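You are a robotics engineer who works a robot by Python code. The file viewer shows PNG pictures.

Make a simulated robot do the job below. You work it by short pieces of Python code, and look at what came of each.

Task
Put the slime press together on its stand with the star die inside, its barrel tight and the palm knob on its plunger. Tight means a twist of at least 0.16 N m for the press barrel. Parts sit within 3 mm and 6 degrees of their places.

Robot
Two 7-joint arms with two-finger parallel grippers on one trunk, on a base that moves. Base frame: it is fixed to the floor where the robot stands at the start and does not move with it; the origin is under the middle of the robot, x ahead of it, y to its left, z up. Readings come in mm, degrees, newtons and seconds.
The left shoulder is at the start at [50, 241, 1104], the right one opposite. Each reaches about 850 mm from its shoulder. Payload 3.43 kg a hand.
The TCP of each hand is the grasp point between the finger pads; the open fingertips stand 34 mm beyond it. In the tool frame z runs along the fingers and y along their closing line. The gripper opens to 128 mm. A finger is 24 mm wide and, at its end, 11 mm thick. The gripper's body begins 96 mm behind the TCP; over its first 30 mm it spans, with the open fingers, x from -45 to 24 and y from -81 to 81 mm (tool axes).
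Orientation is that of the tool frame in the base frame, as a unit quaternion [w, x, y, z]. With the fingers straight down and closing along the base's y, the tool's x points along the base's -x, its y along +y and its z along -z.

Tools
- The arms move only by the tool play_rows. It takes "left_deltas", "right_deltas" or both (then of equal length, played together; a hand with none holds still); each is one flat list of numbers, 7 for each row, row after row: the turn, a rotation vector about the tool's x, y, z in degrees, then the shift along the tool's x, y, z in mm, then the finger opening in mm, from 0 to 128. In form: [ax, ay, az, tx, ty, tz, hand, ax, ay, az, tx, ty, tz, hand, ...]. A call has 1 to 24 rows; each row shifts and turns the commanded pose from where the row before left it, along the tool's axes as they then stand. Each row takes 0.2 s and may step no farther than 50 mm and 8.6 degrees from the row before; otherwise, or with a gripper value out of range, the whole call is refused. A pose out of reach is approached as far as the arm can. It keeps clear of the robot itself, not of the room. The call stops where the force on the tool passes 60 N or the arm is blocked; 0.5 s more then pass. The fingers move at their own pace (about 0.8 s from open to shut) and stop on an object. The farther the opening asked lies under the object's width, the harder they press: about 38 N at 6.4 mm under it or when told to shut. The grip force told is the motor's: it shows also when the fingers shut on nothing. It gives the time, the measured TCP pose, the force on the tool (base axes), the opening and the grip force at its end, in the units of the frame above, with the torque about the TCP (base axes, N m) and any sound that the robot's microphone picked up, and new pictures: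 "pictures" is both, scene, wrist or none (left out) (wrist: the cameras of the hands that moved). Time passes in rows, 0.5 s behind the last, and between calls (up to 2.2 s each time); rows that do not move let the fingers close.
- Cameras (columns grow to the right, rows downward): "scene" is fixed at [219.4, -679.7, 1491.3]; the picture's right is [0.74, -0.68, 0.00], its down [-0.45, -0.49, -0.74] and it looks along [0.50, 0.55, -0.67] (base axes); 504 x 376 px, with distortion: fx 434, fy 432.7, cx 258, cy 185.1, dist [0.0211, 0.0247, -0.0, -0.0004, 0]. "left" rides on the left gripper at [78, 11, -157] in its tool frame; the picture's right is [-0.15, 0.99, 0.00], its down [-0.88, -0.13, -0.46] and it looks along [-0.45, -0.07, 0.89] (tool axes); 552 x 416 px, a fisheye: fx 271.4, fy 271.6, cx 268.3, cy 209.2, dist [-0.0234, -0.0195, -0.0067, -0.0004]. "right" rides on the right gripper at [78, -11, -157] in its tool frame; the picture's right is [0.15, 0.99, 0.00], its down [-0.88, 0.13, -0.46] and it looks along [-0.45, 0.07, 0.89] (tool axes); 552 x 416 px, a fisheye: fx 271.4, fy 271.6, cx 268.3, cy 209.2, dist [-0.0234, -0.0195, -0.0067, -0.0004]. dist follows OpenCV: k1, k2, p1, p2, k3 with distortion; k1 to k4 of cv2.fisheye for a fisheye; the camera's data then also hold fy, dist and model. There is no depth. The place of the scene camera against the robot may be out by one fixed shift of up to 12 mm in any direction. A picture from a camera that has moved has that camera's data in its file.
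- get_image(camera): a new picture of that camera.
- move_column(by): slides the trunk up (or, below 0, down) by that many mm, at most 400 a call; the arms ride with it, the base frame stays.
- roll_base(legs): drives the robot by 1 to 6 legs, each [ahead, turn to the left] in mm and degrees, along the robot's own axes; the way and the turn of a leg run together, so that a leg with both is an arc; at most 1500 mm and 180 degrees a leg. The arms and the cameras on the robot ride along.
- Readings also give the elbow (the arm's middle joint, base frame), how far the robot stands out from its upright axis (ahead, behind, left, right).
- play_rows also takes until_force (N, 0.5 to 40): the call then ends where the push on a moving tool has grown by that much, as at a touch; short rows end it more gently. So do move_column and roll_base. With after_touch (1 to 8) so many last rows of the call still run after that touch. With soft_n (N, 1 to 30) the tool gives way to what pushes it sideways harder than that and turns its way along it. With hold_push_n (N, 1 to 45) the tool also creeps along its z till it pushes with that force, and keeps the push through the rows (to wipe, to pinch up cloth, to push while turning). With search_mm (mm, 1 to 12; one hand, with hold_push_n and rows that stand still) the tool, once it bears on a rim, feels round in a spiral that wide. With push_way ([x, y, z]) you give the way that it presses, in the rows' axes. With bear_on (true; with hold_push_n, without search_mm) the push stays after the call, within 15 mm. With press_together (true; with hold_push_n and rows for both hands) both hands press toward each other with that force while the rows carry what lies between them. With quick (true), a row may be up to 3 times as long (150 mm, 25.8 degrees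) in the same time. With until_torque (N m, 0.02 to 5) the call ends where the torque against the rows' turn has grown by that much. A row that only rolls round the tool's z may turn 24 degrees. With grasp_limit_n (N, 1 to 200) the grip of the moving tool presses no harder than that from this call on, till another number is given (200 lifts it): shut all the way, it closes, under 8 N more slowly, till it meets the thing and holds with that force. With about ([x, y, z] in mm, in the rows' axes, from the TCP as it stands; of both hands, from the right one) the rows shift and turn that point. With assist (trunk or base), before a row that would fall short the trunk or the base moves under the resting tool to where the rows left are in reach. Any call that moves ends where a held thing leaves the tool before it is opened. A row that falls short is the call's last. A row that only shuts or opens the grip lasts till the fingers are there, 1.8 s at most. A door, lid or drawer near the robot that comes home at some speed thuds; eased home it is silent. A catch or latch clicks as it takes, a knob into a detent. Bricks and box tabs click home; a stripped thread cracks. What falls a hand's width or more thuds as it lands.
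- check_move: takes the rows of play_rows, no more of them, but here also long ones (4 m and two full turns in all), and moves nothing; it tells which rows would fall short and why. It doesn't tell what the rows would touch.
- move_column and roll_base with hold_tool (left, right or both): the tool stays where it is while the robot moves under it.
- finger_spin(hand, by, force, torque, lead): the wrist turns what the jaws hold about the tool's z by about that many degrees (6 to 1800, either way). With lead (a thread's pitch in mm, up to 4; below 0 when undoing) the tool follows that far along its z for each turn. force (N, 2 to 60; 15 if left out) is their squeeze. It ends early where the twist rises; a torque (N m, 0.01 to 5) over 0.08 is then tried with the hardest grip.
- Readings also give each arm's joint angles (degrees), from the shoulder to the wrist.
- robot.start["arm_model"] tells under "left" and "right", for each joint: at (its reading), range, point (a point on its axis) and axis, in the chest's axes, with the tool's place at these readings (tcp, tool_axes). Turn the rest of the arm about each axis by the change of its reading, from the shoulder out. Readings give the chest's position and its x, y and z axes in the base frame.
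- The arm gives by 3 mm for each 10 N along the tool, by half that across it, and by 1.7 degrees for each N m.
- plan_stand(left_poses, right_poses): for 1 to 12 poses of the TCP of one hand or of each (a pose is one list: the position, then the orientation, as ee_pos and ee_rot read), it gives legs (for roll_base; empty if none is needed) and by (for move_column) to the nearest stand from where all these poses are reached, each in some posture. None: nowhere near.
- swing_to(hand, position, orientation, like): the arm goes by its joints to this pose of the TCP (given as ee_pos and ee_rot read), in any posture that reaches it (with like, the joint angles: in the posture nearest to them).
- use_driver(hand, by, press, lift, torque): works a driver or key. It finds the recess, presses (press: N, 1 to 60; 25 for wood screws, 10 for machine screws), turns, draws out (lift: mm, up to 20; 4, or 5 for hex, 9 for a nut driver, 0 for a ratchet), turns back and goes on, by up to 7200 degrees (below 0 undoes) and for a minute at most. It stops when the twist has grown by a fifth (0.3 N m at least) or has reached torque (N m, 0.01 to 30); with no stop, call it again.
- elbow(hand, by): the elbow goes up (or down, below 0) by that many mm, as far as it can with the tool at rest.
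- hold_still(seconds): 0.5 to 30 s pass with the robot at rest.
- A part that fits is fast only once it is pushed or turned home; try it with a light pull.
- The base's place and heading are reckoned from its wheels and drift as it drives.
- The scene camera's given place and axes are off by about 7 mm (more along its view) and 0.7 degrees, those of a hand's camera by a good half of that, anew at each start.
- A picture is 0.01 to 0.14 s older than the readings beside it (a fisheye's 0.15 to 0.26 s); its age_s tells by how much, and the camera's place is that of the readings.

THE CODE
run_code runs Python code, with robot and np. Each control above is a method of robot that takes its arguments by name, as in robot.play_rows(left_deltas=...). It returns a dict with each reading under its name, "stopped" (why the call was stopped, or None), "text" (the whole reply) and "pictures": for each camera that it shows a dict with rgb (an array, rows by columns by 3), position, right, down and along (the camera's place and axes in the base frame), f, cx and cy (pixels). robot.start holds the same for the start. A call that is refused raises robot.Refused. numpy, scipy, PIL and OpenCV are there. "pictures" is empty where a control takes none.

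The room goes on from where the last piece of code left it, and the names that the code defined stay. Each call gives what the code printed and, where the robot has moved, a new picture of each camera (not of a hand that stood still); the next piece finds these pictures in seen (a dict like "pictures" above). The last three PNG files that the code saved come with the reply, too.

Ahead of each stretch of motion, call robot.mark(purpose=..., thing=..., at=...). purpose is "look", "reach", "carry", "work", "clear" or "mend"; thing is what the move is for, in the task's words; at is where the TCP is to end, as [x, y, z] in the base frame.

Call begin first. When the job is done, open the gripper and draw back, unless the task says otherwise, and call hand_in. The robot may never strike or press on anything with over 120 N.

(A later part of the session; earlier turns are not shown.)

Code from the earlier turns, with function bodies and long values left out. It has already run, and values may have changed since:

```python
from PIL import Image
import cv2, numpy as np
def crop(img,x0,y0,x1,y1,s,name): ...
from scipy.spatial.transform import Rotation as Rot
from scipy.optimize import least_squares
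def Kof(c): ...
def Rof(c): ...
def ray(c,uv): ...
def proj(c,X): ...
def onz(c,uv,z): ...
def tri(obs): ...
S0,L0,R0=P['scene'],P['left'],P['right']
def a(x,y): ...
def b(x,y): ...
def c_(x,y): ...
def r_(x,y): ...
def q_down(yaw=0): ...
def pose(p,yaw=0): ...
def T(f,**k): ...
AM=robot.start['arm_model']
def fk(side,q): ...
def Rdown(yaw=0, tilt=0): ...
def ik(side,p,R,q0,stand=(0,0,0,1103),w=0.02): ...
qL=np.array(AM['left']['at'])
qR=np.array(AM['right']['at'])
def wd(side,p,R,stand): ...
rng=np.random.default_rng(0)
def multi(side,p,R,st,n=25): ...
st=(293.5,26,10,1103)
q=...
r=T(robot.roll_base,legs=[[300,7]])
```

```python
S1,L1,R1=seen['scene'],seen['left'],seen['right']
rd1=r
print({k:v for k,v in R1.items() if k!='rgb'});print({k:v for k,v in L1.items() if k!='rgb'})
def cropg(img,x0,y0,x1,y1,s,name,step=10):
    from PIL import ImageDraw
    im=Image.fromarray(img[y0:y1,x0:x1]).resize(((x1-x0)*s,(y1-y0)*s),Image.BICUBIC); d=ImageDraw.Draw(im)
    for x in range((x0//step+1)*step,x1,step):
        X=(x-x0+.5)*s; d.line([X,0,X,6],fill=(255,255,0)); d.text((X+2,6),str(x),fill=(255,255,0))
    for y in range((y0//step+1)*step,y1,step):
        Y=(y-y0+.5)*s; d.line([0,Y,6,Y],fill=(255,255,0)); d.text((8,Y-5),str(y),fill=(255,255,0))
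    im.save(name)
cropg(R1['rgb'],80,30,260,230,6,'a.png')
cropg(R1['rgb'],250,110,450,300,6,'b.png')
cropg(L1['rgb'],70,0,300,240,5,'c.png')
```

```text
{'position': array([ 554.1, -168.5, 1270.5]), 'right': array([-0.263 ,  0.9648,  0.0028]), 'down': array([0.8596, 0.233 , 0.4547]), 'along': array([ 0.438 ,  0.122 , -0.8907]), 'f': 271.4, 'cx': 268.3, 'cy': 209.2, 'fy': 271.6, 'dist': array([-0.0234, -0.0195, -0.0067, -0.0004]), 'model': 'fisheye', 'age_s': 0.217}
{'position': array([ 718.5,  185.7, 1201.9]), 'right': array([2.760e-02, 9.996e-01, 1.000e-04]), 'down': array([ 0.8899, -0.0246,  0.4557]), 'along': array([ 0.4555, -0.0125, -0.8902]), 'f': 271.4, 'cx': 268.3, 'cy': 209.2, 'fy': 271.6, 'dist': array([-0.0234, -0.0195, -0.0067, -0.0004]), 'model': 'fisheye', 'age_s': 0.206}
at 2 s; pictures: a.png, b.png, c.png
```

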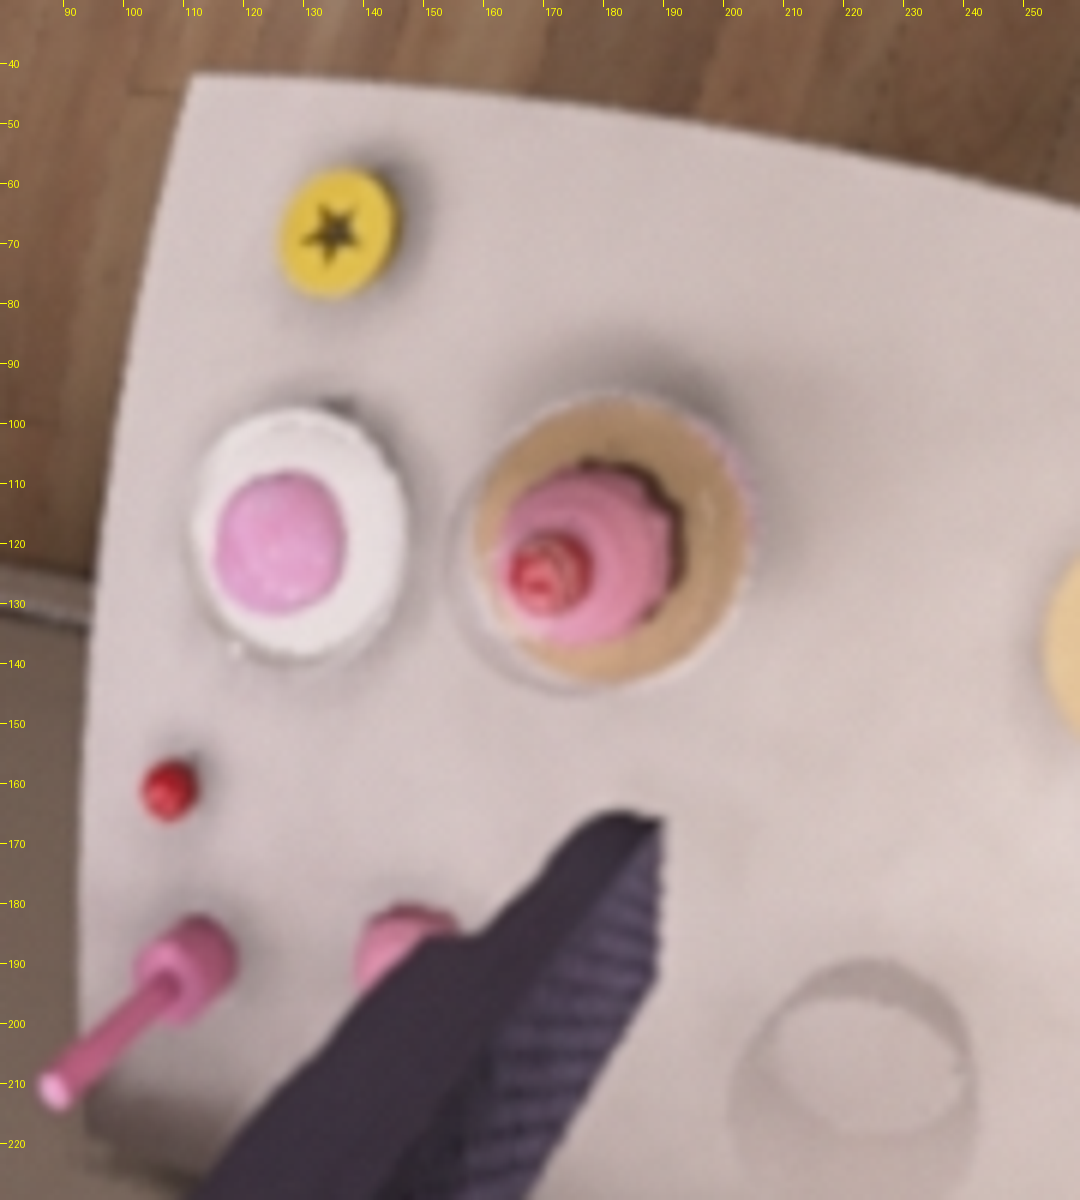

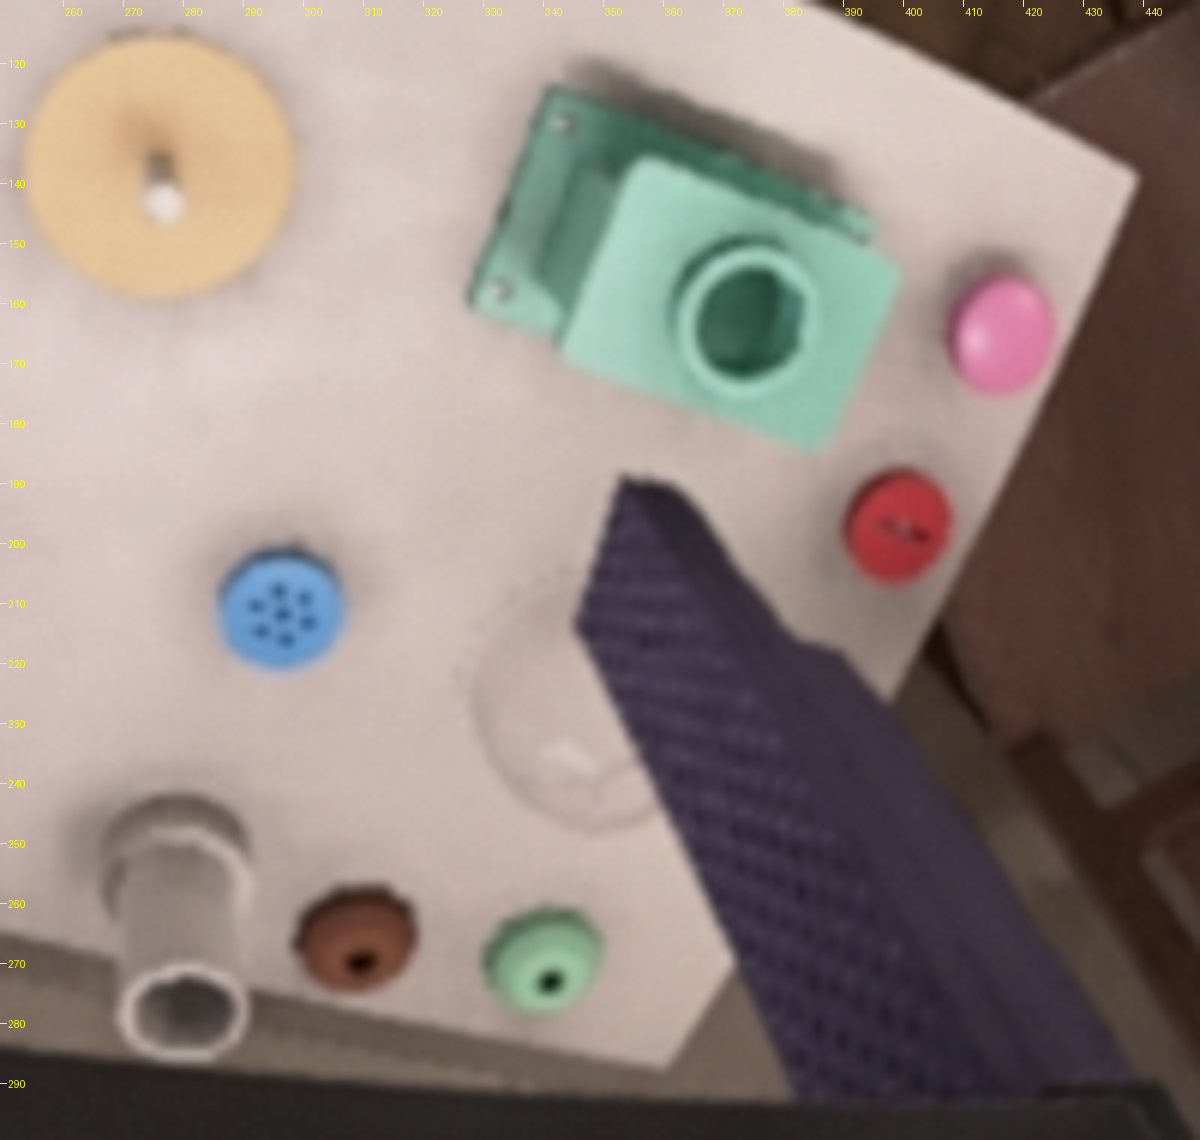

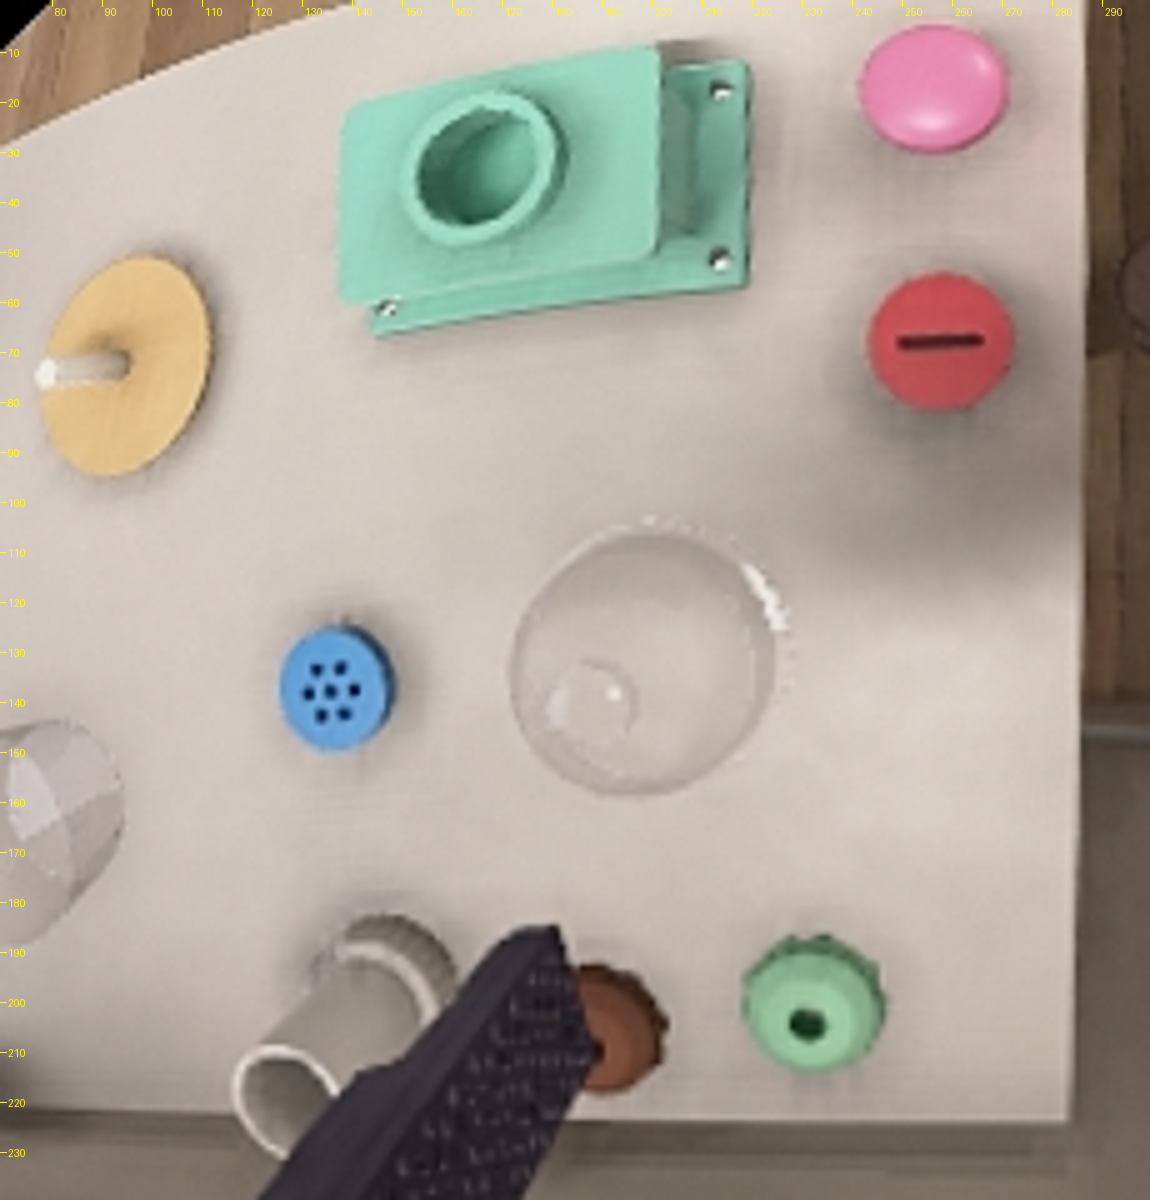

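```python
def qR_(q): w,x,y,z=q; return Rot.from_quat([x,y,z,w]).as_matrix()
def ra(x,y): return (80+x/6-0.5,30+y/6-0.5)
def rb(x,y): return (250+x/6-0.5,110+y/6-0.5)
def lc(x,y): return (70+x/5-0.5,0+y/5-0.5)
def sa(x,y): return (255+x/14-0.5,100+y/14-0.5)
def sb(x,y): return (380+x/12-0.5,195+y/12-0.5)
def sc(x,y): return (130+x/12-0.5,125+y/12-0.5)
VIEWS={'S0':(S0,'scene',0),'L0':(L0,'left',0),'R0':(R0,'right',0),'L1':(L1,'left',1),'R1':(R1,'right',1)}
OBS={
'cNL':{'S0':a(68,355),'L0':c_(1272,63),'R0':r_(1224,215),'R1':rb(1140,177)},
'cNR':{'S0':(322,371),'L0':c_(40,287),'R0':r_(55,45),'R1':ra(192,73)},
'cFL':{'S0':a(713,65),'R1':rb(665,1069),'L1':lc(1069,1120)},
'sNL':{'S0':sc(340,503),'L0':c_(1023,251),'L1':lc(721,90)},
'sNR':{'S0':sc(652,783),'L0':c_(765,286),'R0':r_(886,284),'R1':rb(563,124)},
'sFL':{'L0':c_(1040,377),'L1':lc(720,260)},
'sFR':{'S0':sc(893,653),'R1':rb(501,290),'L1':lc(388,307)},
'red':{'S0':sc(530,178),'L0':c_(1194,426),'R1':rb(902,528),'L1':lc(941,342)},
'blue':{'S0':a(765,358),'L0':c_(789,631),'R1':rb(282,615),'L1':lc(331,692)},
'star':{'S0':b(291,711),'L0':c_(117,358),'R1':ra(334,233)},
'neck':{'S0':sc(578,343),'L0':c_(890,397),'R1':rb(749,322),'L1':lc(481,168)},
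'knob':{'S0':sc(200,292),'L0':c_(1185,263),'R1':rb(1004,336),'L1':lc(934,87)},
'cherry':{'S0':sb(170,841),'L0':c_(217,628),'R1':ra(169,791)},
'cherry2':{'S0':b(198,240),'L0':c_(220,547),'R1':ra(550,573)},
'peg':{'S0':a(664,506),'R1':rb(164,203),'L1':lc(46,374)},
'green':{'S0':a(744,127),'R1':rb(550,982),'L1':lc(807,1025)},
'brown':{'S0':sa(213,367),'R1':rb(361,962)},
'btop':{'S0':sa(459,262),'R1':rb(183,1012),'L1':lc(287,1103)},
'ptop':{'S0':sb(481,168),'R1':ra(55,1090)},
'proot':{'S0':sb(358,510),'R1':ra(166,985)},
}
SAME=[['cNL','cNR','cFL'],['sNL','sNR','sFL','sFR'],['red','blue','star'],['green','brown']]
def adj(c,d):
    R=Rof(c); c2=dict(c); R2=R@Rot.from_rotvec(np.radians(d[3:6])).as_matrix()
    c2['position']=np.array(c['position'])+R@d[:3]; c2['right'],c2['down'],c2['along']=R2.T; return c2
def drift(c,d):
    Rz=Rot.from_euler('z',d[2],degrees=True).as_matrix(); c2=dict(c); o=np.array([300,0,0.])
    c2['position']=Rz@(c['position']-o)+o+np.r_[d[:2],0]
    for k in('right','down','along'): c2[k]=Rz@c[k]
    return c2
def toolcam(c,pos,rot):
    R=qR_(rot); c2=dict(c); c2['position']=R.T@(c['position']-np.array(pos))
    for k in('right','down','along'): c2[k]=R.T@c[k]
    return c2
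TC={'left':toolcam(L0,robot.start['left_ee_pos'],robot.start['left_ee_rot']),'right':toolcam(R0,robot.start['right_ee_pos'],robot.start['right_ee_rot'])}
for s in TC: print(s,TC[s]['position'].round(1),Rof(TC[s]).T.round(4).tolist())
for uv in [ra(663,817),ra(659,982),rb(621,474),rb(574,624)]: print(onz(TC['right'],uv,34).round(1))
cropg(L1['rgb'],150,150,390,240,5,'c.png')
def BA(verbose=True):
    names=list(OBS); vn=list(VIEWS)
    X0=np.array([tri([(VIEWS[v][0],uv) for v,uv in OBS[n].items()])[0] for n in names])
    def unpack(x):
        cal={'scene':x[0:6],'left':x[6:12],'right':x[12:18]}; dr=x[18:21]
        pv=x[21:21+6*len(vn)].reshape(-1,6); X=x[21+6*len(vn):].reshape(-1,3)
        cams={}
        for i,v in enumerate(vn):
            c,s,ep=VIEWS[v]; c=adj(c,cal[s]+pv[i])
            if ep==0: c=drift(c,dr)
            cams[v]=c
        return cal,dr,pv,dict(zip(names,X)),cams
    def f(x):
        cal,dr,pv,X,cams=unpack(x); res=[]
        for v in vn:
            ns=[n for n in names if v in OBS[n]]
            if ns: res.append(((proj(cams[v],np.array([X[n] for n in ns]))-np.array([OBS[n][v] for n in ns]))/0.4).ravel())
        res+= [cal['scene']/np.array([8,8,10,.5,.5,.5]),cal['left']/np.array([2.5,2.5,3,.3,.3,.3]),cal['right']/np.array([2.5,2.5,3,.3,.3,.3]),dr/np.array([5,5,.5]),(pv/np.array([.4,.4,.4,.08,.08,.08])).ravel()]
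        for g in SAME:
            z=np.array([X[n][2] for n in g]); res.append((z-z.mean())/0.3)
        for e in EXTRA: res.append(np.ravel(e(cal,X,cams)))
        return np.concatenate(res)
    s=least_squares(f,np.r_[np.zeros(21+6*len(vn)),X0.ravel()],loss='soft_l1',f_scale=2)
    cal,dr,pv,X,cams=unpack(s.x)
    sd=np.sqrt(np.diag(np.linalg.inv(s.jac.T@s.jac)))
    if verbose:
        print('cost',s.cost,len(s.fun)); 
        for i,k in enumerate(cal): print(k,cal[k].round(2),'sd',sd[6*i:6*i+6].round(2))
        print('drift',dr.round(2))
        sdX=sd[21+6*len(vn):].reshape(-1,3)
        for i,n in enumerate(names): print(n,X[n].round(1),sdX[i].round(1),{v:(proj(cams[v],X[n])-OBS[n][v]).round(1).tolist() for v in OBS[n] if np.abs(proj(cams[v],X[n])-OBS[n][v]).max()>0.6})
    return cal,X,cams
EXTRA=[]
CAL,X,CAMS=BA()
```

```text
left [  78.5    9.4 -157.2] [[-0.1487, 0.9889, -0.0022], [-0.8798, -0.1333, -0.4563], [-0.4515, -0.066, 0.8898]]
right [  77.6  -12.8 -156.9] [[0.1464, 0.9892, -0.0002], [-0.88, 0.1301, -0.4568], [-0.4519, 0.0671, 0.8896]]
[  8.6 -62.6  34. ]
[-14.4 -62.4  34. ]
[ 8.6 65.  34. ]
[-14.1  64.6  34. ]
cost 20.340324732218505 189
scene [-0.47 10.17 12.77 -0.28  0.17 -0.05] sd [4.11 3.63 5.6  0.18 0.2  0.2 ]
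left [ 0.32 -0.    1.74  0.15 -0.14 -0.13] sd [2.28 2.05 2.48 0.19 0.18 0.18]
right [-0.13  0.48 -3.61 -0.27  0.08 -0.01] sd [2.12 2.09 2.61 0.16 0.17 0.19]
drift [ 0.34  1.32 -0.2 ]
cNL [539.  218.5 764.7] [2.6 2.9 4.5] {'R1': [-1.0, -0.1]}
cNR [ 518.4 -510.8  764.7] [3.  4.6 4.5] {}
cFL [971.2 205.8 764.7] [3.9 3.  4.5] {}
sNL [603.8 105.  776.8] [2.4 2.3 4.3] {}
sNR [602.   -7.6 776.7] [2.4 2.1 4.3] {}
sFL [663.4 103.7 776.8] [2.4 2.3 4.3] {}
sFR [660.1  -9.1 776.8] [2.4 2.1 4.3] {}
red [695.8 170.  781.1] [2.5 2.5 4.3] {}
blue [789.8 -42.8 781.1] [2.7 2.2 4.3] {}
star [ 573.6 -426.6  781.1] [2.8 4.  4.3] {}
neck [632.2  48.5 837.3] [2.3 2.1 3.9] {}
knob [613.1 170.6 790.3] [2.4 2.5 4.3] {}
cherry [ 779.7 -469.4  776.1] [3.1 4.4 4.5] {}
cherry2 [ 652.  -297.7  870.1] [2.4 3.1 3.8] {}
peg [ 653.4 -125.8  821.6] [2.3 2.3 4.1] {}
green [918.1 115.8 786.7] [3.4 2.5 4.5] {}
brown [924.8  35.  786.7] [3.6 2.6 4.5] {}
btop [905.4 -46.9 859.9] [3.1 2.3 3.8] {}
ptop [ 848.2 -456.2  878.3] [3.4 4.3 3.9] {}
proot [ 847.4 -456.7  796.2] [3.4 4.4 4.5] {}
at 2 s; pictures: c.png
```

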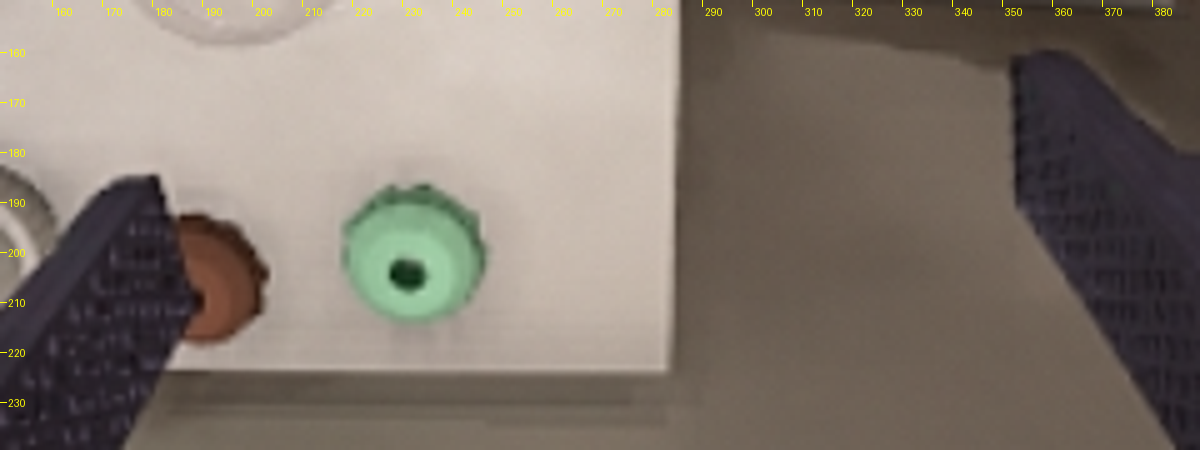

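```python
def lf(x,y): return (150+x/5-0.5,150+y/5-0.5)
FING={'right':[([11.4,-64,34],ra(663,817)),([-11.4,-64,34],ra(659,982)),([11.4,64,34],rb(621,474)),([-11.4,64,34],rb(574,624))],
      'left':[([11.4,-64,34],lf(159,176)),([-11.4,-64,34],lf(204,301)),([11.4,64,34],lf(1010,59)),([-11.4,64,34],lf(1016,207))]}
for _,uv in FING['left']: print(onz(TC['left'],uv,34).round(1))
def efing(cal,X,cams):
    return np.concatenate([((proj(adj(TC[s],cal[s]),np.array([p for p,_ in FING[s]]))-np.array([u for _,u in FING[s]]))/0.8).ravel() for s in FING])
EXTRA=[efing]
CAL,X,CAMS=BA()
print((efing(CAL,X,CAMS)*.8).round(1))
st=(297.6,16.6,6.8,1103.7)
def fkw(side,q):
    t,R,el=fk(side,q); Rb=Rot.from_euler('z',st[2],degrees=True).as_matrix(); o=np.array([st[0],st[1],st[3]])
    return Rb@t+o,Rb@R,Rb@el+o
for yaw in (0,-20):
  for like in ([75,85,-90,130,-100,85,-140],[55,90,-70,130,-100,80,-140]):
    q,e,el=ik('right',[574,-427,880],Rdown(yaw),np.array(like,float),st); print(yaw,q.round(0),e,el.round(0))
    for s in np.linspace(0,1,7):
        t,R,el=fkw('right',qR+(q-qR)*s); print('   ',t.round(0),R[:,2].round(2),el.round(0))
```

```text
[ 13.1 -69.2  34. ]
[ -9.5 -67.8  34. ]
[12.3 63.7 34. ]
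[-12.4  64.   34. ]
cost 30.127402499589557 205
scene [ 3.17 15.01  6.21 -0.3   0.27 -0.04] sd [3.12 3.   3.25 0.18 0.18 0.18]
left [ 3.09  0.59  6.28  0.24 -0.16 -0.11] sd [0.72 0.76 0.94 0.19 0.16 0.14]
right [-0.67 -3.77 -2.14 -0.37 -0.05  0.03] sd [0.69 0.67 0.91 0.15 0.15 0.14]
drift [-4.48  1.16 -0.24]
cNL [538.  222.1 754. ] [1.3 1.4 2.3] {'R1': [-0.8, -0.1]}
cNR [ 515.8 -518.1  754.1] [1.8 2.4 2.2] {}
cFL [976.8 208.6 754. ] [2.2 1.4 2.3] {}
sNL [603.6 106.8 766.5] [1.2 1.  2. ] {}
sNR [601.6  -7.5 766.4] [1.1 1.  2. ] {}
sFL [664.1 105.3 766.5] [1.2 1.  2. ] {}
sFR [660.6  -9.1 766.4] [1.2 1.  2. ] {}
red [697.2 172.6 770.7] [1.2 1.  2. ] {}
blue [792.2 -43.4 770.7] [1.4 1.  2. ] {}
star [ 572.1 -432.6  770.7] [1.5 2.  2. ] {}
neck [632.3  49.3 827.9] [1.  0.8 1.8] {}
knob [613.2 173.3 780. ] [1.2 1.  2.1] {}
cherry [ 781.4 -476.6  765.7] [2.  2.3 2.4] {}
cherry2 [ 651.8 -301.8  861.2] [1.2 1.4 1.9] {}
peg [ 653.6 -127.5  812.1] [1.2 1.  2.1] {}
green [922.7 117.4 776.4] [1.9 1.1 2.4] {}
brown [929.7  35.4 776.4] [2.2 1.5 2.4] {}
btop [909.6 -47.6 850.8] [1.6 1.1 1.9] {}
ptop [ 850.7 -463.2  869.9] [2.1 2.2 2.2] {}
proot [ 850.  -463.8  786.5] [2.2 2.3 2.5] {}
[-0.   0.  -0.2 -0.4  0.  -0.2  0.4 -0.1  1.2  0.5 -0.2  1.7 -0.2  0.
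 -0.5 -1.4]
0 [  83.  117.  -83.  131.  -87.   89. -159.] 0.00715723842988064 [ 286. -514. 1121.]
    [ 632. -148. 1112.] [ 0.  0. -1.] [ 459. -394. 1345.]
    [ 652. -248. 1109.] [ 0.1  -0.09 -0.99] [ 400. -422. 1336.]
    [ 643. -340. 1093.] [ 0.12 -0.13 -0.98] [ 348. -448. 1309.]
    [ 619. -406. 1054.] [ 0.11 -0.13 -0.99] [ 309. -472. 1269.]
    [ 595. -441.  999.] [ 0.07 -0.09 -0.99] [ 285. -490. 1220.]
    [ 579. -446.  937.] [ 0.04 -0.04 -1.  ] [ 278. -505. 1169.]
    [ 574. -427.  880.] [-0. -0. -1.] [ 286. -514. 1121.]
0 [  65.  119.  -71.  131.  -83.   80. -160.] 0.008256862835146364 [ 289. -508. 1167.]
    [ 632. -148. 1112.] [ 0.  0. -1.] [ 459. -394. 1345.]
    [ 656. -235. 1101.] [ 0.08 -0.07 -0.99] [ 412. -419. 1337.]
    [ 655. -318. 1081.] [ 0.11 -0.11 -0.99] [ 369. -442. 1317.]
    [ 637. -383. 1046.] [ 0.1  -0.12 -0.99] [ 333. -464. 1287.]
    [ 613. -424.  996.] [ 0.07 -0.1  -0.99] [ 308. -482. 1250.]
    [ 591. -437.  938.] [ 0.04 -0.05 -1.  ] [ 293. -497. 1209.]
    [ 574. -427.  880.] [-0. -0. -1.] [ 289. -508. 1167.]
-20 [  83.  117.  -83.  131.  -87.   89. -139.] 0.004610624109506221 [ 286. -514. 1122.]
    [ 632. -148. 1112.] [ 0.  0. -1.] [ 459. -394. 1345.]
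    [ 652. -248. 1109.] [ 0.1  -0.09 -0.99] [ 400. -422. 1336.]
    [ 643. -339. 1092.] [ 0.12 -0.13 -0.98] [ 349. -448. 1309.]
    [ 619. -406. 1054.] [ 0.11 -0.13 -0.99] [ 309. -471. 1269.]
    [ 595. -441.  999.] [ 0.07 -0.09 -0.99] [ 286. -490. 1220.]
    [ 579. -446.  937.] [ 0.04 -0.04 -1.  ] [ 278. -504. 1169.]
    [ 574. -427.  880.] [-0. -0. -1.] [ 286. -514. 1122.]
-20 [  64.  120.  -71.  131.  -83.   79. -140.] 0.0053311676197018674 [ 289. -508. 1169.]
    [ 632. -148. 1112.] [ 0.  0. -1.] [ 459. -394. 1345.]
    [ 656. -235. 1101.] [ 0.08 -0.07 -0.99] [ 412. -419. 1337.]
    [ 655. -317. 1081.] [ 0.11 -0.11 -0.99] [ 370. -442. 1318.]
    [ 638. -382. 1045.] [ 0.1  -0.12 -0.99] [ 334. -464. 1288.]
    [ 614. -423.  996.] [ 0.07 -0.1  -0.99] [ 309. -482. 1251.]
    [ 592. -437.  938.] [ 0.04 -0.05 -1.  ] [ 294. -497. 1210.]
    [ 574. -427.  880.] [-0. -0. -1.] [ 289. -508. 1169.]
at 2 s; pictures: none, as the robot has not moved
```

```python
robot.mark(purpose='reach',thing='star die',at=[573,-430,875])
q,e,el=ik('right',[573,-430,875],Rdown(-5),np.array([80,85,-88,130,-100,85,-140.]),st)
r=T(robot.swing_to,hand='right',position=[573,-430,875],orientation=q_down(-5),like=[float(v) for v in q])
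```

```text
time: 6.6
left_ee_pos: [796.4, 184.8, 1043.8]
left_ee_rot: [0.0, -0.059, 0.998, 0.001]
left_wrist_force: [-0.1, -0.1, -0.2]
left_wrist_torque: [0.03, -0.01, 0.02]
left_opening: 128.0
left_finger_force: 0.0
left_joint angles: [97.1, 18.6, -68.1, 73.5, 89.8, -115.0, 56.1]
left_elbow: [605.9, 375.9, 1156.0]
right_ee_pos: [572.4, -429.6, 875.5]
right_ee_rot: [0.002, 0.044, 0.999, -0.001]
right_wrist_force: [0.3, -0.5, -0.5]
right_wrist_torque: [0.02, -0.04, 0.04]
right_opening: 128.0
right_finger_force: 0.0
right_joint angles: [81.7, 117.7, -84.2, 130.9, -88.3, 86.2, -154.8]
right_elbow: [285.9, -511.6, 1130.5]
trunk travel left (down, up): [-275.0, 126.0]
robot x, y, heading: [294.4, 15.6, 6.8]
stands out: [562.0, 280.0, 395.0, 581.0]
chest position: [297.6, 16.1, 1108.2]
chest axes: [[0.993, 0.1182, 0.0002], [-0.1182, 0.993, 0.0], [-0.0001, 0.0, 1.0]]
at 7 s; pictures: scene, right
```

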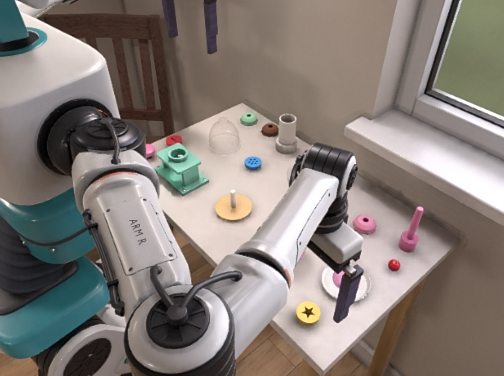

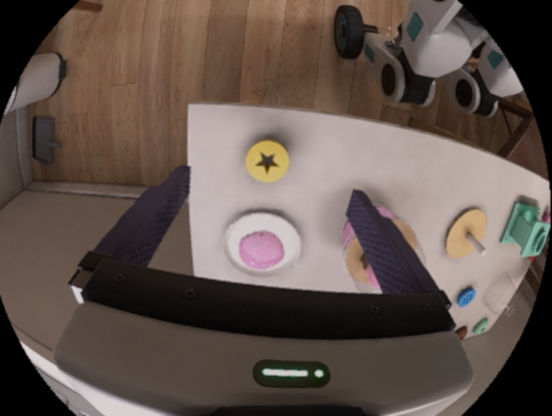

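```python
S2,R2=seen['scene'],seen['right']; rd2=r
cropg(R2['rgb'],175,90,315,200,8,'a.png')
cropg(R2['rgb'],430,160,552,345,6,'b.png')
cropg(S2['rgb'],285,250,375,376,9,'c.png')
```

```text
at 7 s; pictures: a.png, b.png, c.png
```

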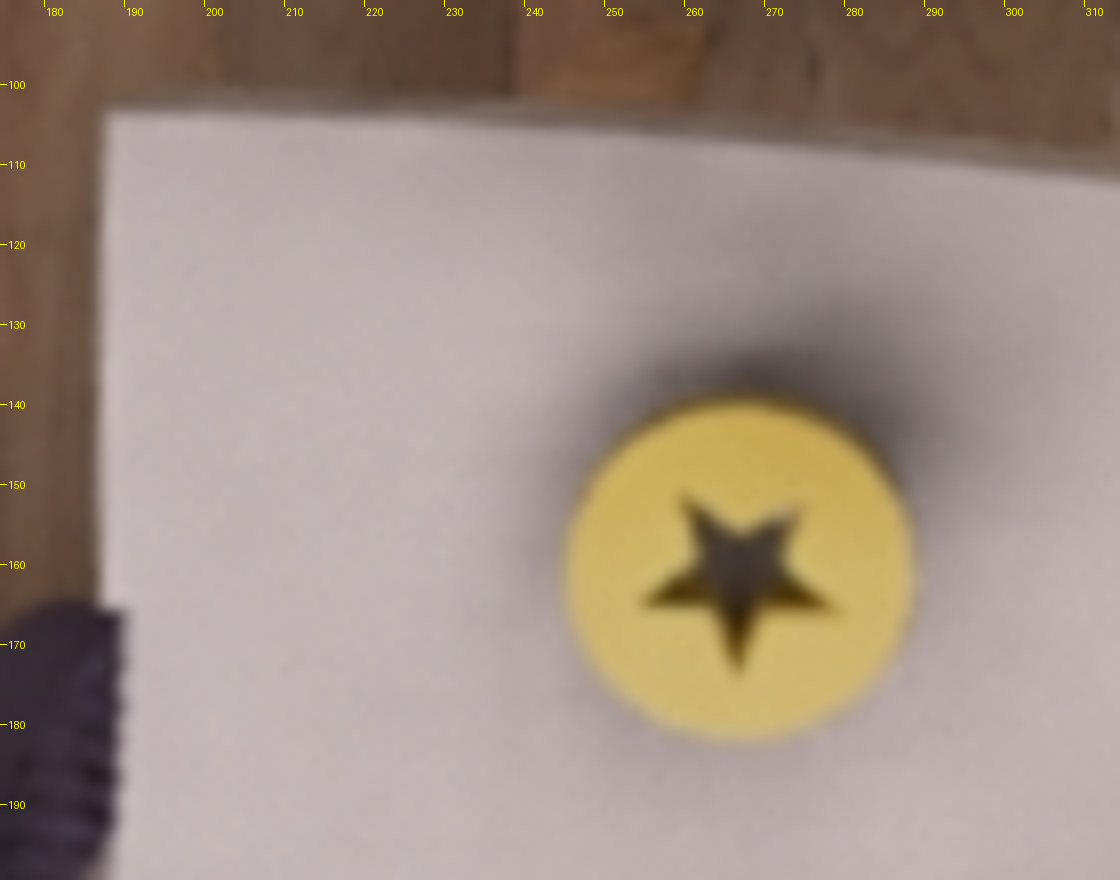

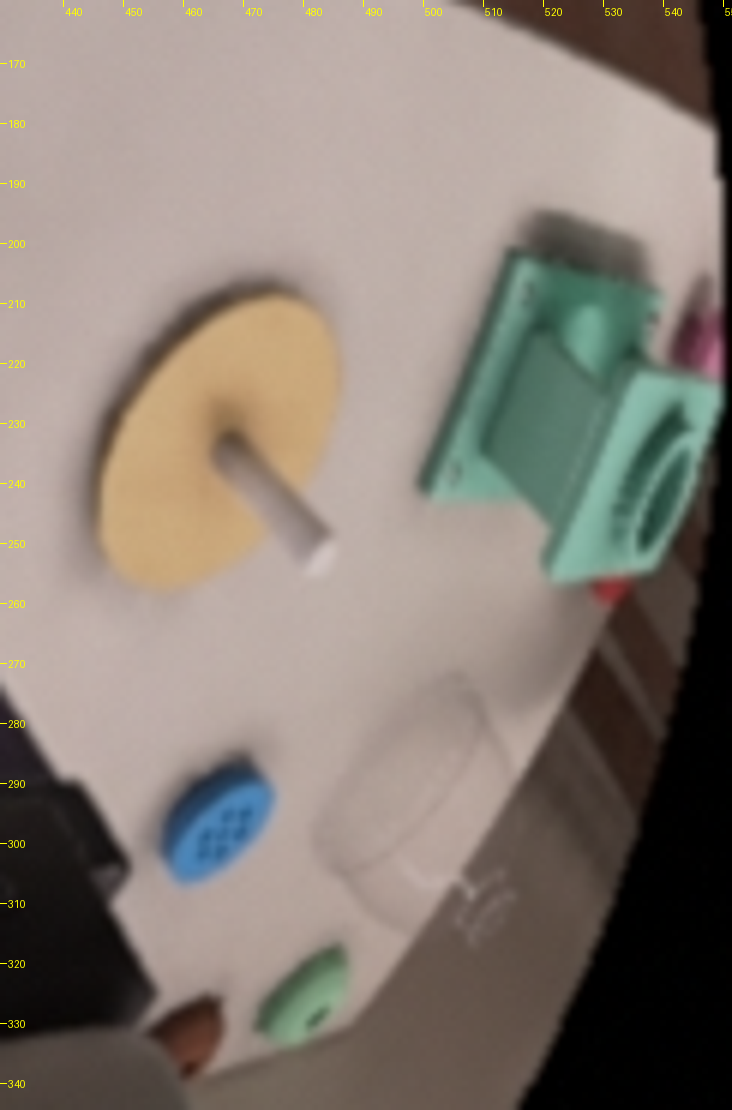

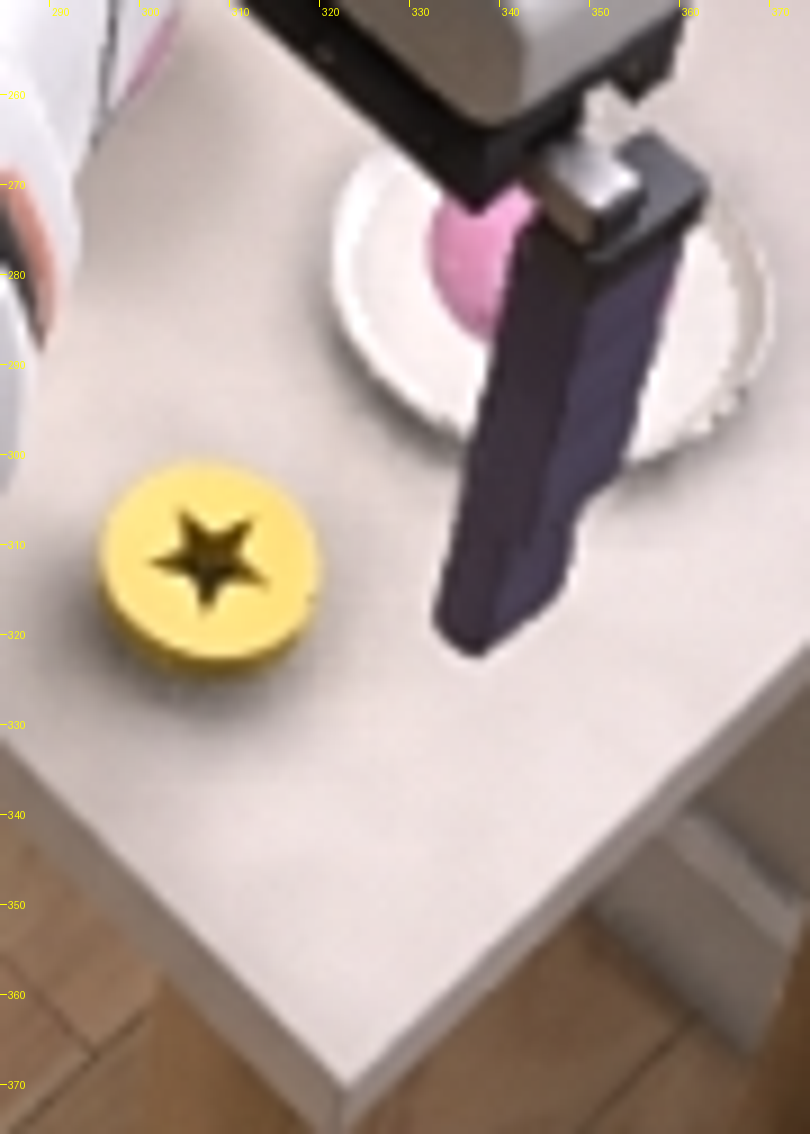

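```python
def mk(x0,y0,s): return lambda x,y:(x0+x/s-0.5,y0+y/s-0.5)
A=mk(175,90,8);B=mk(430,160,6);C=mk(285,250,9)
VIEWS['R2']=(R2,'right',1)
OBS['cNR']['R2']=A(104,111); OBS['cNR']['S0']=C(347,1086)
OBS['star']['R2']=A(740,574); OBS['star']['S0']=C(211,560); OBS['star']['R1']=ra(335,233)
OBS['peg']['R2']=B(319,556); OBS['blue']['R2']=B(224,834); OBS['green']['R2']=B(318,1018)
OBS['sNR']['R2']=B(526,293); OBS['sFR']['R2']=B(455,470); OBS['neck']['R2']=B(665,498)
CAL,X,CAMS=BA()
print((efing(CAL,X,CAMS)*.8).round(1))
z=X['star'][2]
print('die dia',np.linalg.norm(onz(CAMS['R2'],A(565,572),z)-onz(CAMS['R2'],A(915,574),z)),np.linalg.norm(onz(CAMS['R2'],A(740,402),z)-onz(CAMS['R2'],A(738,744),z)))
print(onz(CAMS['R2'],A(740,402),z),onz(CAMS['R2'],A(738,744),z))
for dz in (0,5,6,8): 
    d=CAMS['S0']['position']-X['star']; d[2]=0; d/=np.linalg.norm(d)
    print(dz,(proj(CAMS['S0'],X['star']+21*d-[0,0,dz])+.5-[285,250])*9)
# finger tip in scene view
Rt=qR_(r['right_ee_rot'])
for p in ([12,-64,34],[12,-75,34],[-12,-75,34]): print(p,(proj(CAMS['S0'],np.array(r['right_ee_pos'])+Rt@p)+.5-[285,250])*9)
```

```text
cost 33.026172131479456 227
scene [ 1.06 14.85  4.57 -0.32  0.39 -0.04] sd [2.9  2.81 2.16 0.17 0.18 0.16]
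left [ 2.95  0.52  6.26  0.22 -0.12 -0.12] sd [0.7  0.74 0.92 0.18 0.15 0.12]
right [-0.47 -3.81 -2.13 -0.38 -0.1  -0.03] sd [0.56 0.59 0.88 0.13 0.11 0.1 ]
drift [-4.63  0.96 -0.22]
cNL [537.9 222.  753.7] [1.2 1.2 1.6] {'R1': [-0.7, -0.1]}
cNR [ 516.8 -518.9  753.8] [0.9 1.  1.6] {}
cFL [977.3 208.8 753.7] [1.9 1.3 1.6] {}
sNL [603.7 106.8 766. ] [1.1 0.9 1.3] {}
sNR [601.5  -7.5 766. ] [1.  0.8 1.3] {}
sFL [664.3 105.4 766. ] [1.2 0.9 1.3] {}
sFR [660.5  -9.2 765.9] [1.  0.8 1.3] {}
red [697.3 172.7 770.3] [1.1 0.9 1.3] {}
blue [792.7 -43.4 770.3] [1.1 0.8 1.3] {}
star [ 572.4 -432.9  770.2] [0.8 0.7 1.3] {}
neck [632.4  49.3 828. ] [0.9 0.7 1.3] {}
knob [613.2 173.4 779.6] [1.1 0.9 1.6] {}
cherry [ 782.1 -477.2  765. ] [1.4 1.2 1.9] {}
cherry2 [ 652.  -301.9  861. ] [0.9 0.8 1.5] {}
peg [ 654.1 -127.8  811. ] [0.9 0.8 1.3] {}
green [923.2 117.5 776.2] [1.5 1.  1.7] {}
brown [930.1  35.4 776.2] [1.9 1.4 1.8] {}
btop [910.  -47.6 850.6] [1.3 0.9 1.5] {}
ptop [ 851.4 -463.7  869.6] [1.6 1.2 1.8] {}
proot [ 850.9 -464.4  785.9] [1.7 1.2 2.1] {}
[ 0.  -0.1 -0.2 -0.5  0.  -0.1  0.4 -0.   1.2  0.5 -0.2  1.7 -0.2  0.
 -0.5 -1.4]
die dia 44.05148296230574 45.41716435415652
[ 550.15437123 -434.10401385  770.21933607] [ 595.51197483 -431.77880123  770.21933607]
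0 [196.07744414 648.3096918 ]
5 [194.09713363 661.49602134]
6 [193.70312444 664.11998705]
8 [192.91714468 669.35471007]
[12, -64, 34] [422.68134637 615.89871673]
[12, -75, 34] [466.74323911 659.81937807]
[-12, -75, 34] [560.07339958 586.0913561 ]
at 7 s; pictures: none, as the robot has not moved
```

```python
from scipy.spatial.transform import Slerp
from scipy.interpolate import CubicSpline, PchipInterpolator
last=r
def cur(side): return np.array(last[side+'_ee_pos'],float), qR_(last[side+'_ee_rot'])
def rows_from(p0,R0_,poses,ops):
    out=[];p,R=p0,R0_
    for (p1,R1_),o in zip(poses,ops):
        out+=list(np.degrees(Rot.from_matrix(R.T@R1_).as_rotvec()))+list(R.T@(p1-p))+[float(o)]
        p,R=p1,R1_
    return [float(v) for v in out]
def path(side,wps,Rend=None,op=None,n=None,vmax=40,op0=None,rspan=(0,1),ospan=(0,.7),ease=True):
    p0,R0_=cur(side); W=np.array([p0]+[np.array(w,float) for w in wps])
    d=np.r_[0,np.cumsum(np.maximum(np.linalg.norm(np.diff(W,axis=0),axis=1),1e-3))]
    sp=PchipInterpolator(d/d[-1],W)
    u=np.linspace(0,1,400); Pp=sp(u); s=np.r_[0,np.cumsum(np.linalg.norm(np.diff(Pp,axis=0),axis=1)+1e-9)]; L=s[-1]
    Rend=R0_ if Rend is None else Rend
    rv=Rot.from_matrix(R0_.T@Rend).as_rotvec(); ang=np.degrees(np.linalg.norm(rv))
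    if n is None: n=int(min(24,max(2,np.ceil(max(L/vmax*1.3,ang/8*1.3/(rspan[1]-rspan[0]))))))
    t=np.linspace(0,1,401); v=np.minimum(1,np.minimum(t/.2,(1-t)/.3)+.12) if ease else np.ones_like(t)
    f=np.r_[0,np.cumsum((v[1:]+v[:-1])/2)]; f/=f[-1]; fr=np.interp(np.arange(1,n+1)/n,t,f)
    pos=sp(np.interp(fr*L,s,u)); g=lambda sp_:np.clip((fr-sp_[0])/(sp_[1]-sp_[0]),0,1)
    Rs=[R0_@Rot.from_rotvec(rv*k).as_matrix() for k in g(rspan)]
    o0=op if op0 is None else op0
    return rows_from(p0,R0_,list(zip(pos,Rs)),o0+(op-o0)*g(ospan))
def brief(r,side):
    print('t',r['time'],'stopped',r['stopped'],side,'pos',r[side+'_ee_pos'],'rot',r[side+'_ee_rot'],'F',r[side+'_wrist_force'],'T',r[side+'_wrist_torque'],'open',r[side+'_opening'],'grip',r[side+'_finger_force'],'q',r[side+'_joint angles'])
    ex=[l for l in r['text'].split('\n') if not l.startswith(('time','left_','right_','trunk','robot x','stands','chest'))]
    if ex: print('   ',ex)
def play(side,rows,**k):
    global last
    r=robot.play_rows(**{side+'_deltas':rows},**k); last=r; brief(r,side); return r
def still(op,n=1): return [0.,0,0,0,0,0,float(op)]*n
rows=path('right',[[572.6,-432.9,830],[572.6,-432.9,796.5]],Rend=Rdown(-5),op=64,op0=128,n=6,ospan=(0,.6))
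robot.mark(purpose='reach',thing='star die',at=[572.6,-432.9,796.5])
r=play('right',rows)
```

```text
t 8.3 stopped None right pos [572.6, -432.5, 798.7] rot [-0.002, 0.044, 0.999, 0.003] F [0.6, 0.5, -0.6] T [-0.01, 0.0, 0.03] open 64.5 grip 0.0 q [79.7, 114.3, -100.5, 127.5, -98.6, 71.8, -154.1]
    ["right joints allow a turn about the tool's z of: [320.0, -10.0]"]
at 8 s; pictures: scene, right
```

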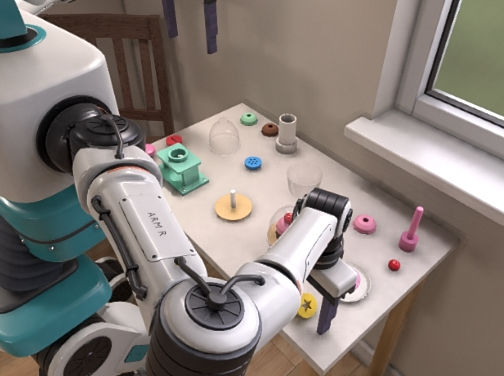

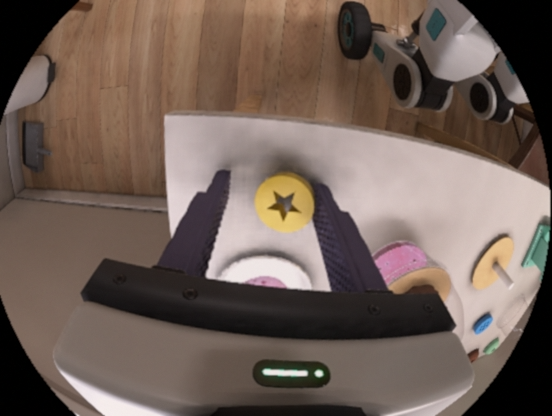

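```python
S3,R3=seen['scene'],seen['right']; rd3=r
print({k:v for k,v in R3.items() if k!='rgb'}); print({k:v for k,v in R2.items() if k!='rgb'})
c3=adj(R3,CAL['right'])
print(proj(c3,X['star']),proj(c3,X['cNR']))
print(toolcam(R3,r['right_ee_pos'],r['right_ee_rot'])['position'],toolcam(R2,rd2['right_ee_pos'],rd2['right_ee_rot'])['position'],toolcam(R1,rd1['right_ee_pos'],rd1['right_ee_rot'])['position'])
cropg(R3['rgb'],150,100,350,260,6,'a.png')
cropg(S3['rgb'],285,250,375,376,9,'c.png')
```

```text
{'position': array([ 494.3, -440.4,  956.7]), 'right': array([-0.0611,  0.9982,  0.0034]), 'down': array([0.8908, 0.053 , 0.4515]), 'along': array([ 0.4504,  0.0305, -0.8923]), 'f': 271.4, 'cx': 268.3, 'cy': 209.2, 'fy': 271.6, 'dist': array([-0.0234, -0.0195, -0.0067, -0.0004]), 'model': 'fisheye', 'age_s': 0.215}
{'position': array([ 494.6, -434.2, 1031.4]), 'right': array([-0.0586,  0.9983, -0.0034]), 'down': array([0.8877, 0.0537, 0.4572]), 'along': array([ 0.4566,  0.0238, -0.8893]), 'f': 271.4, 'cx': 268.3, 'cy': 209.2, 'fy': 271.6, 'dist': array([-0.0234, -0.0195, -0.0067, -0.0004]), 'model': 'fisheye', 'age_s': 0.229}
[272.14128518 193.52029624] [166.07874273 114.97438929]
[  77.97484974  -13.83477094 -157.75240702] [  76.45698571  -11.70650638 -156.19249996] [  79.48829458  -12.03686435 -158.3429977 ]
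at 8 s; pictures: a.png, c.png
```

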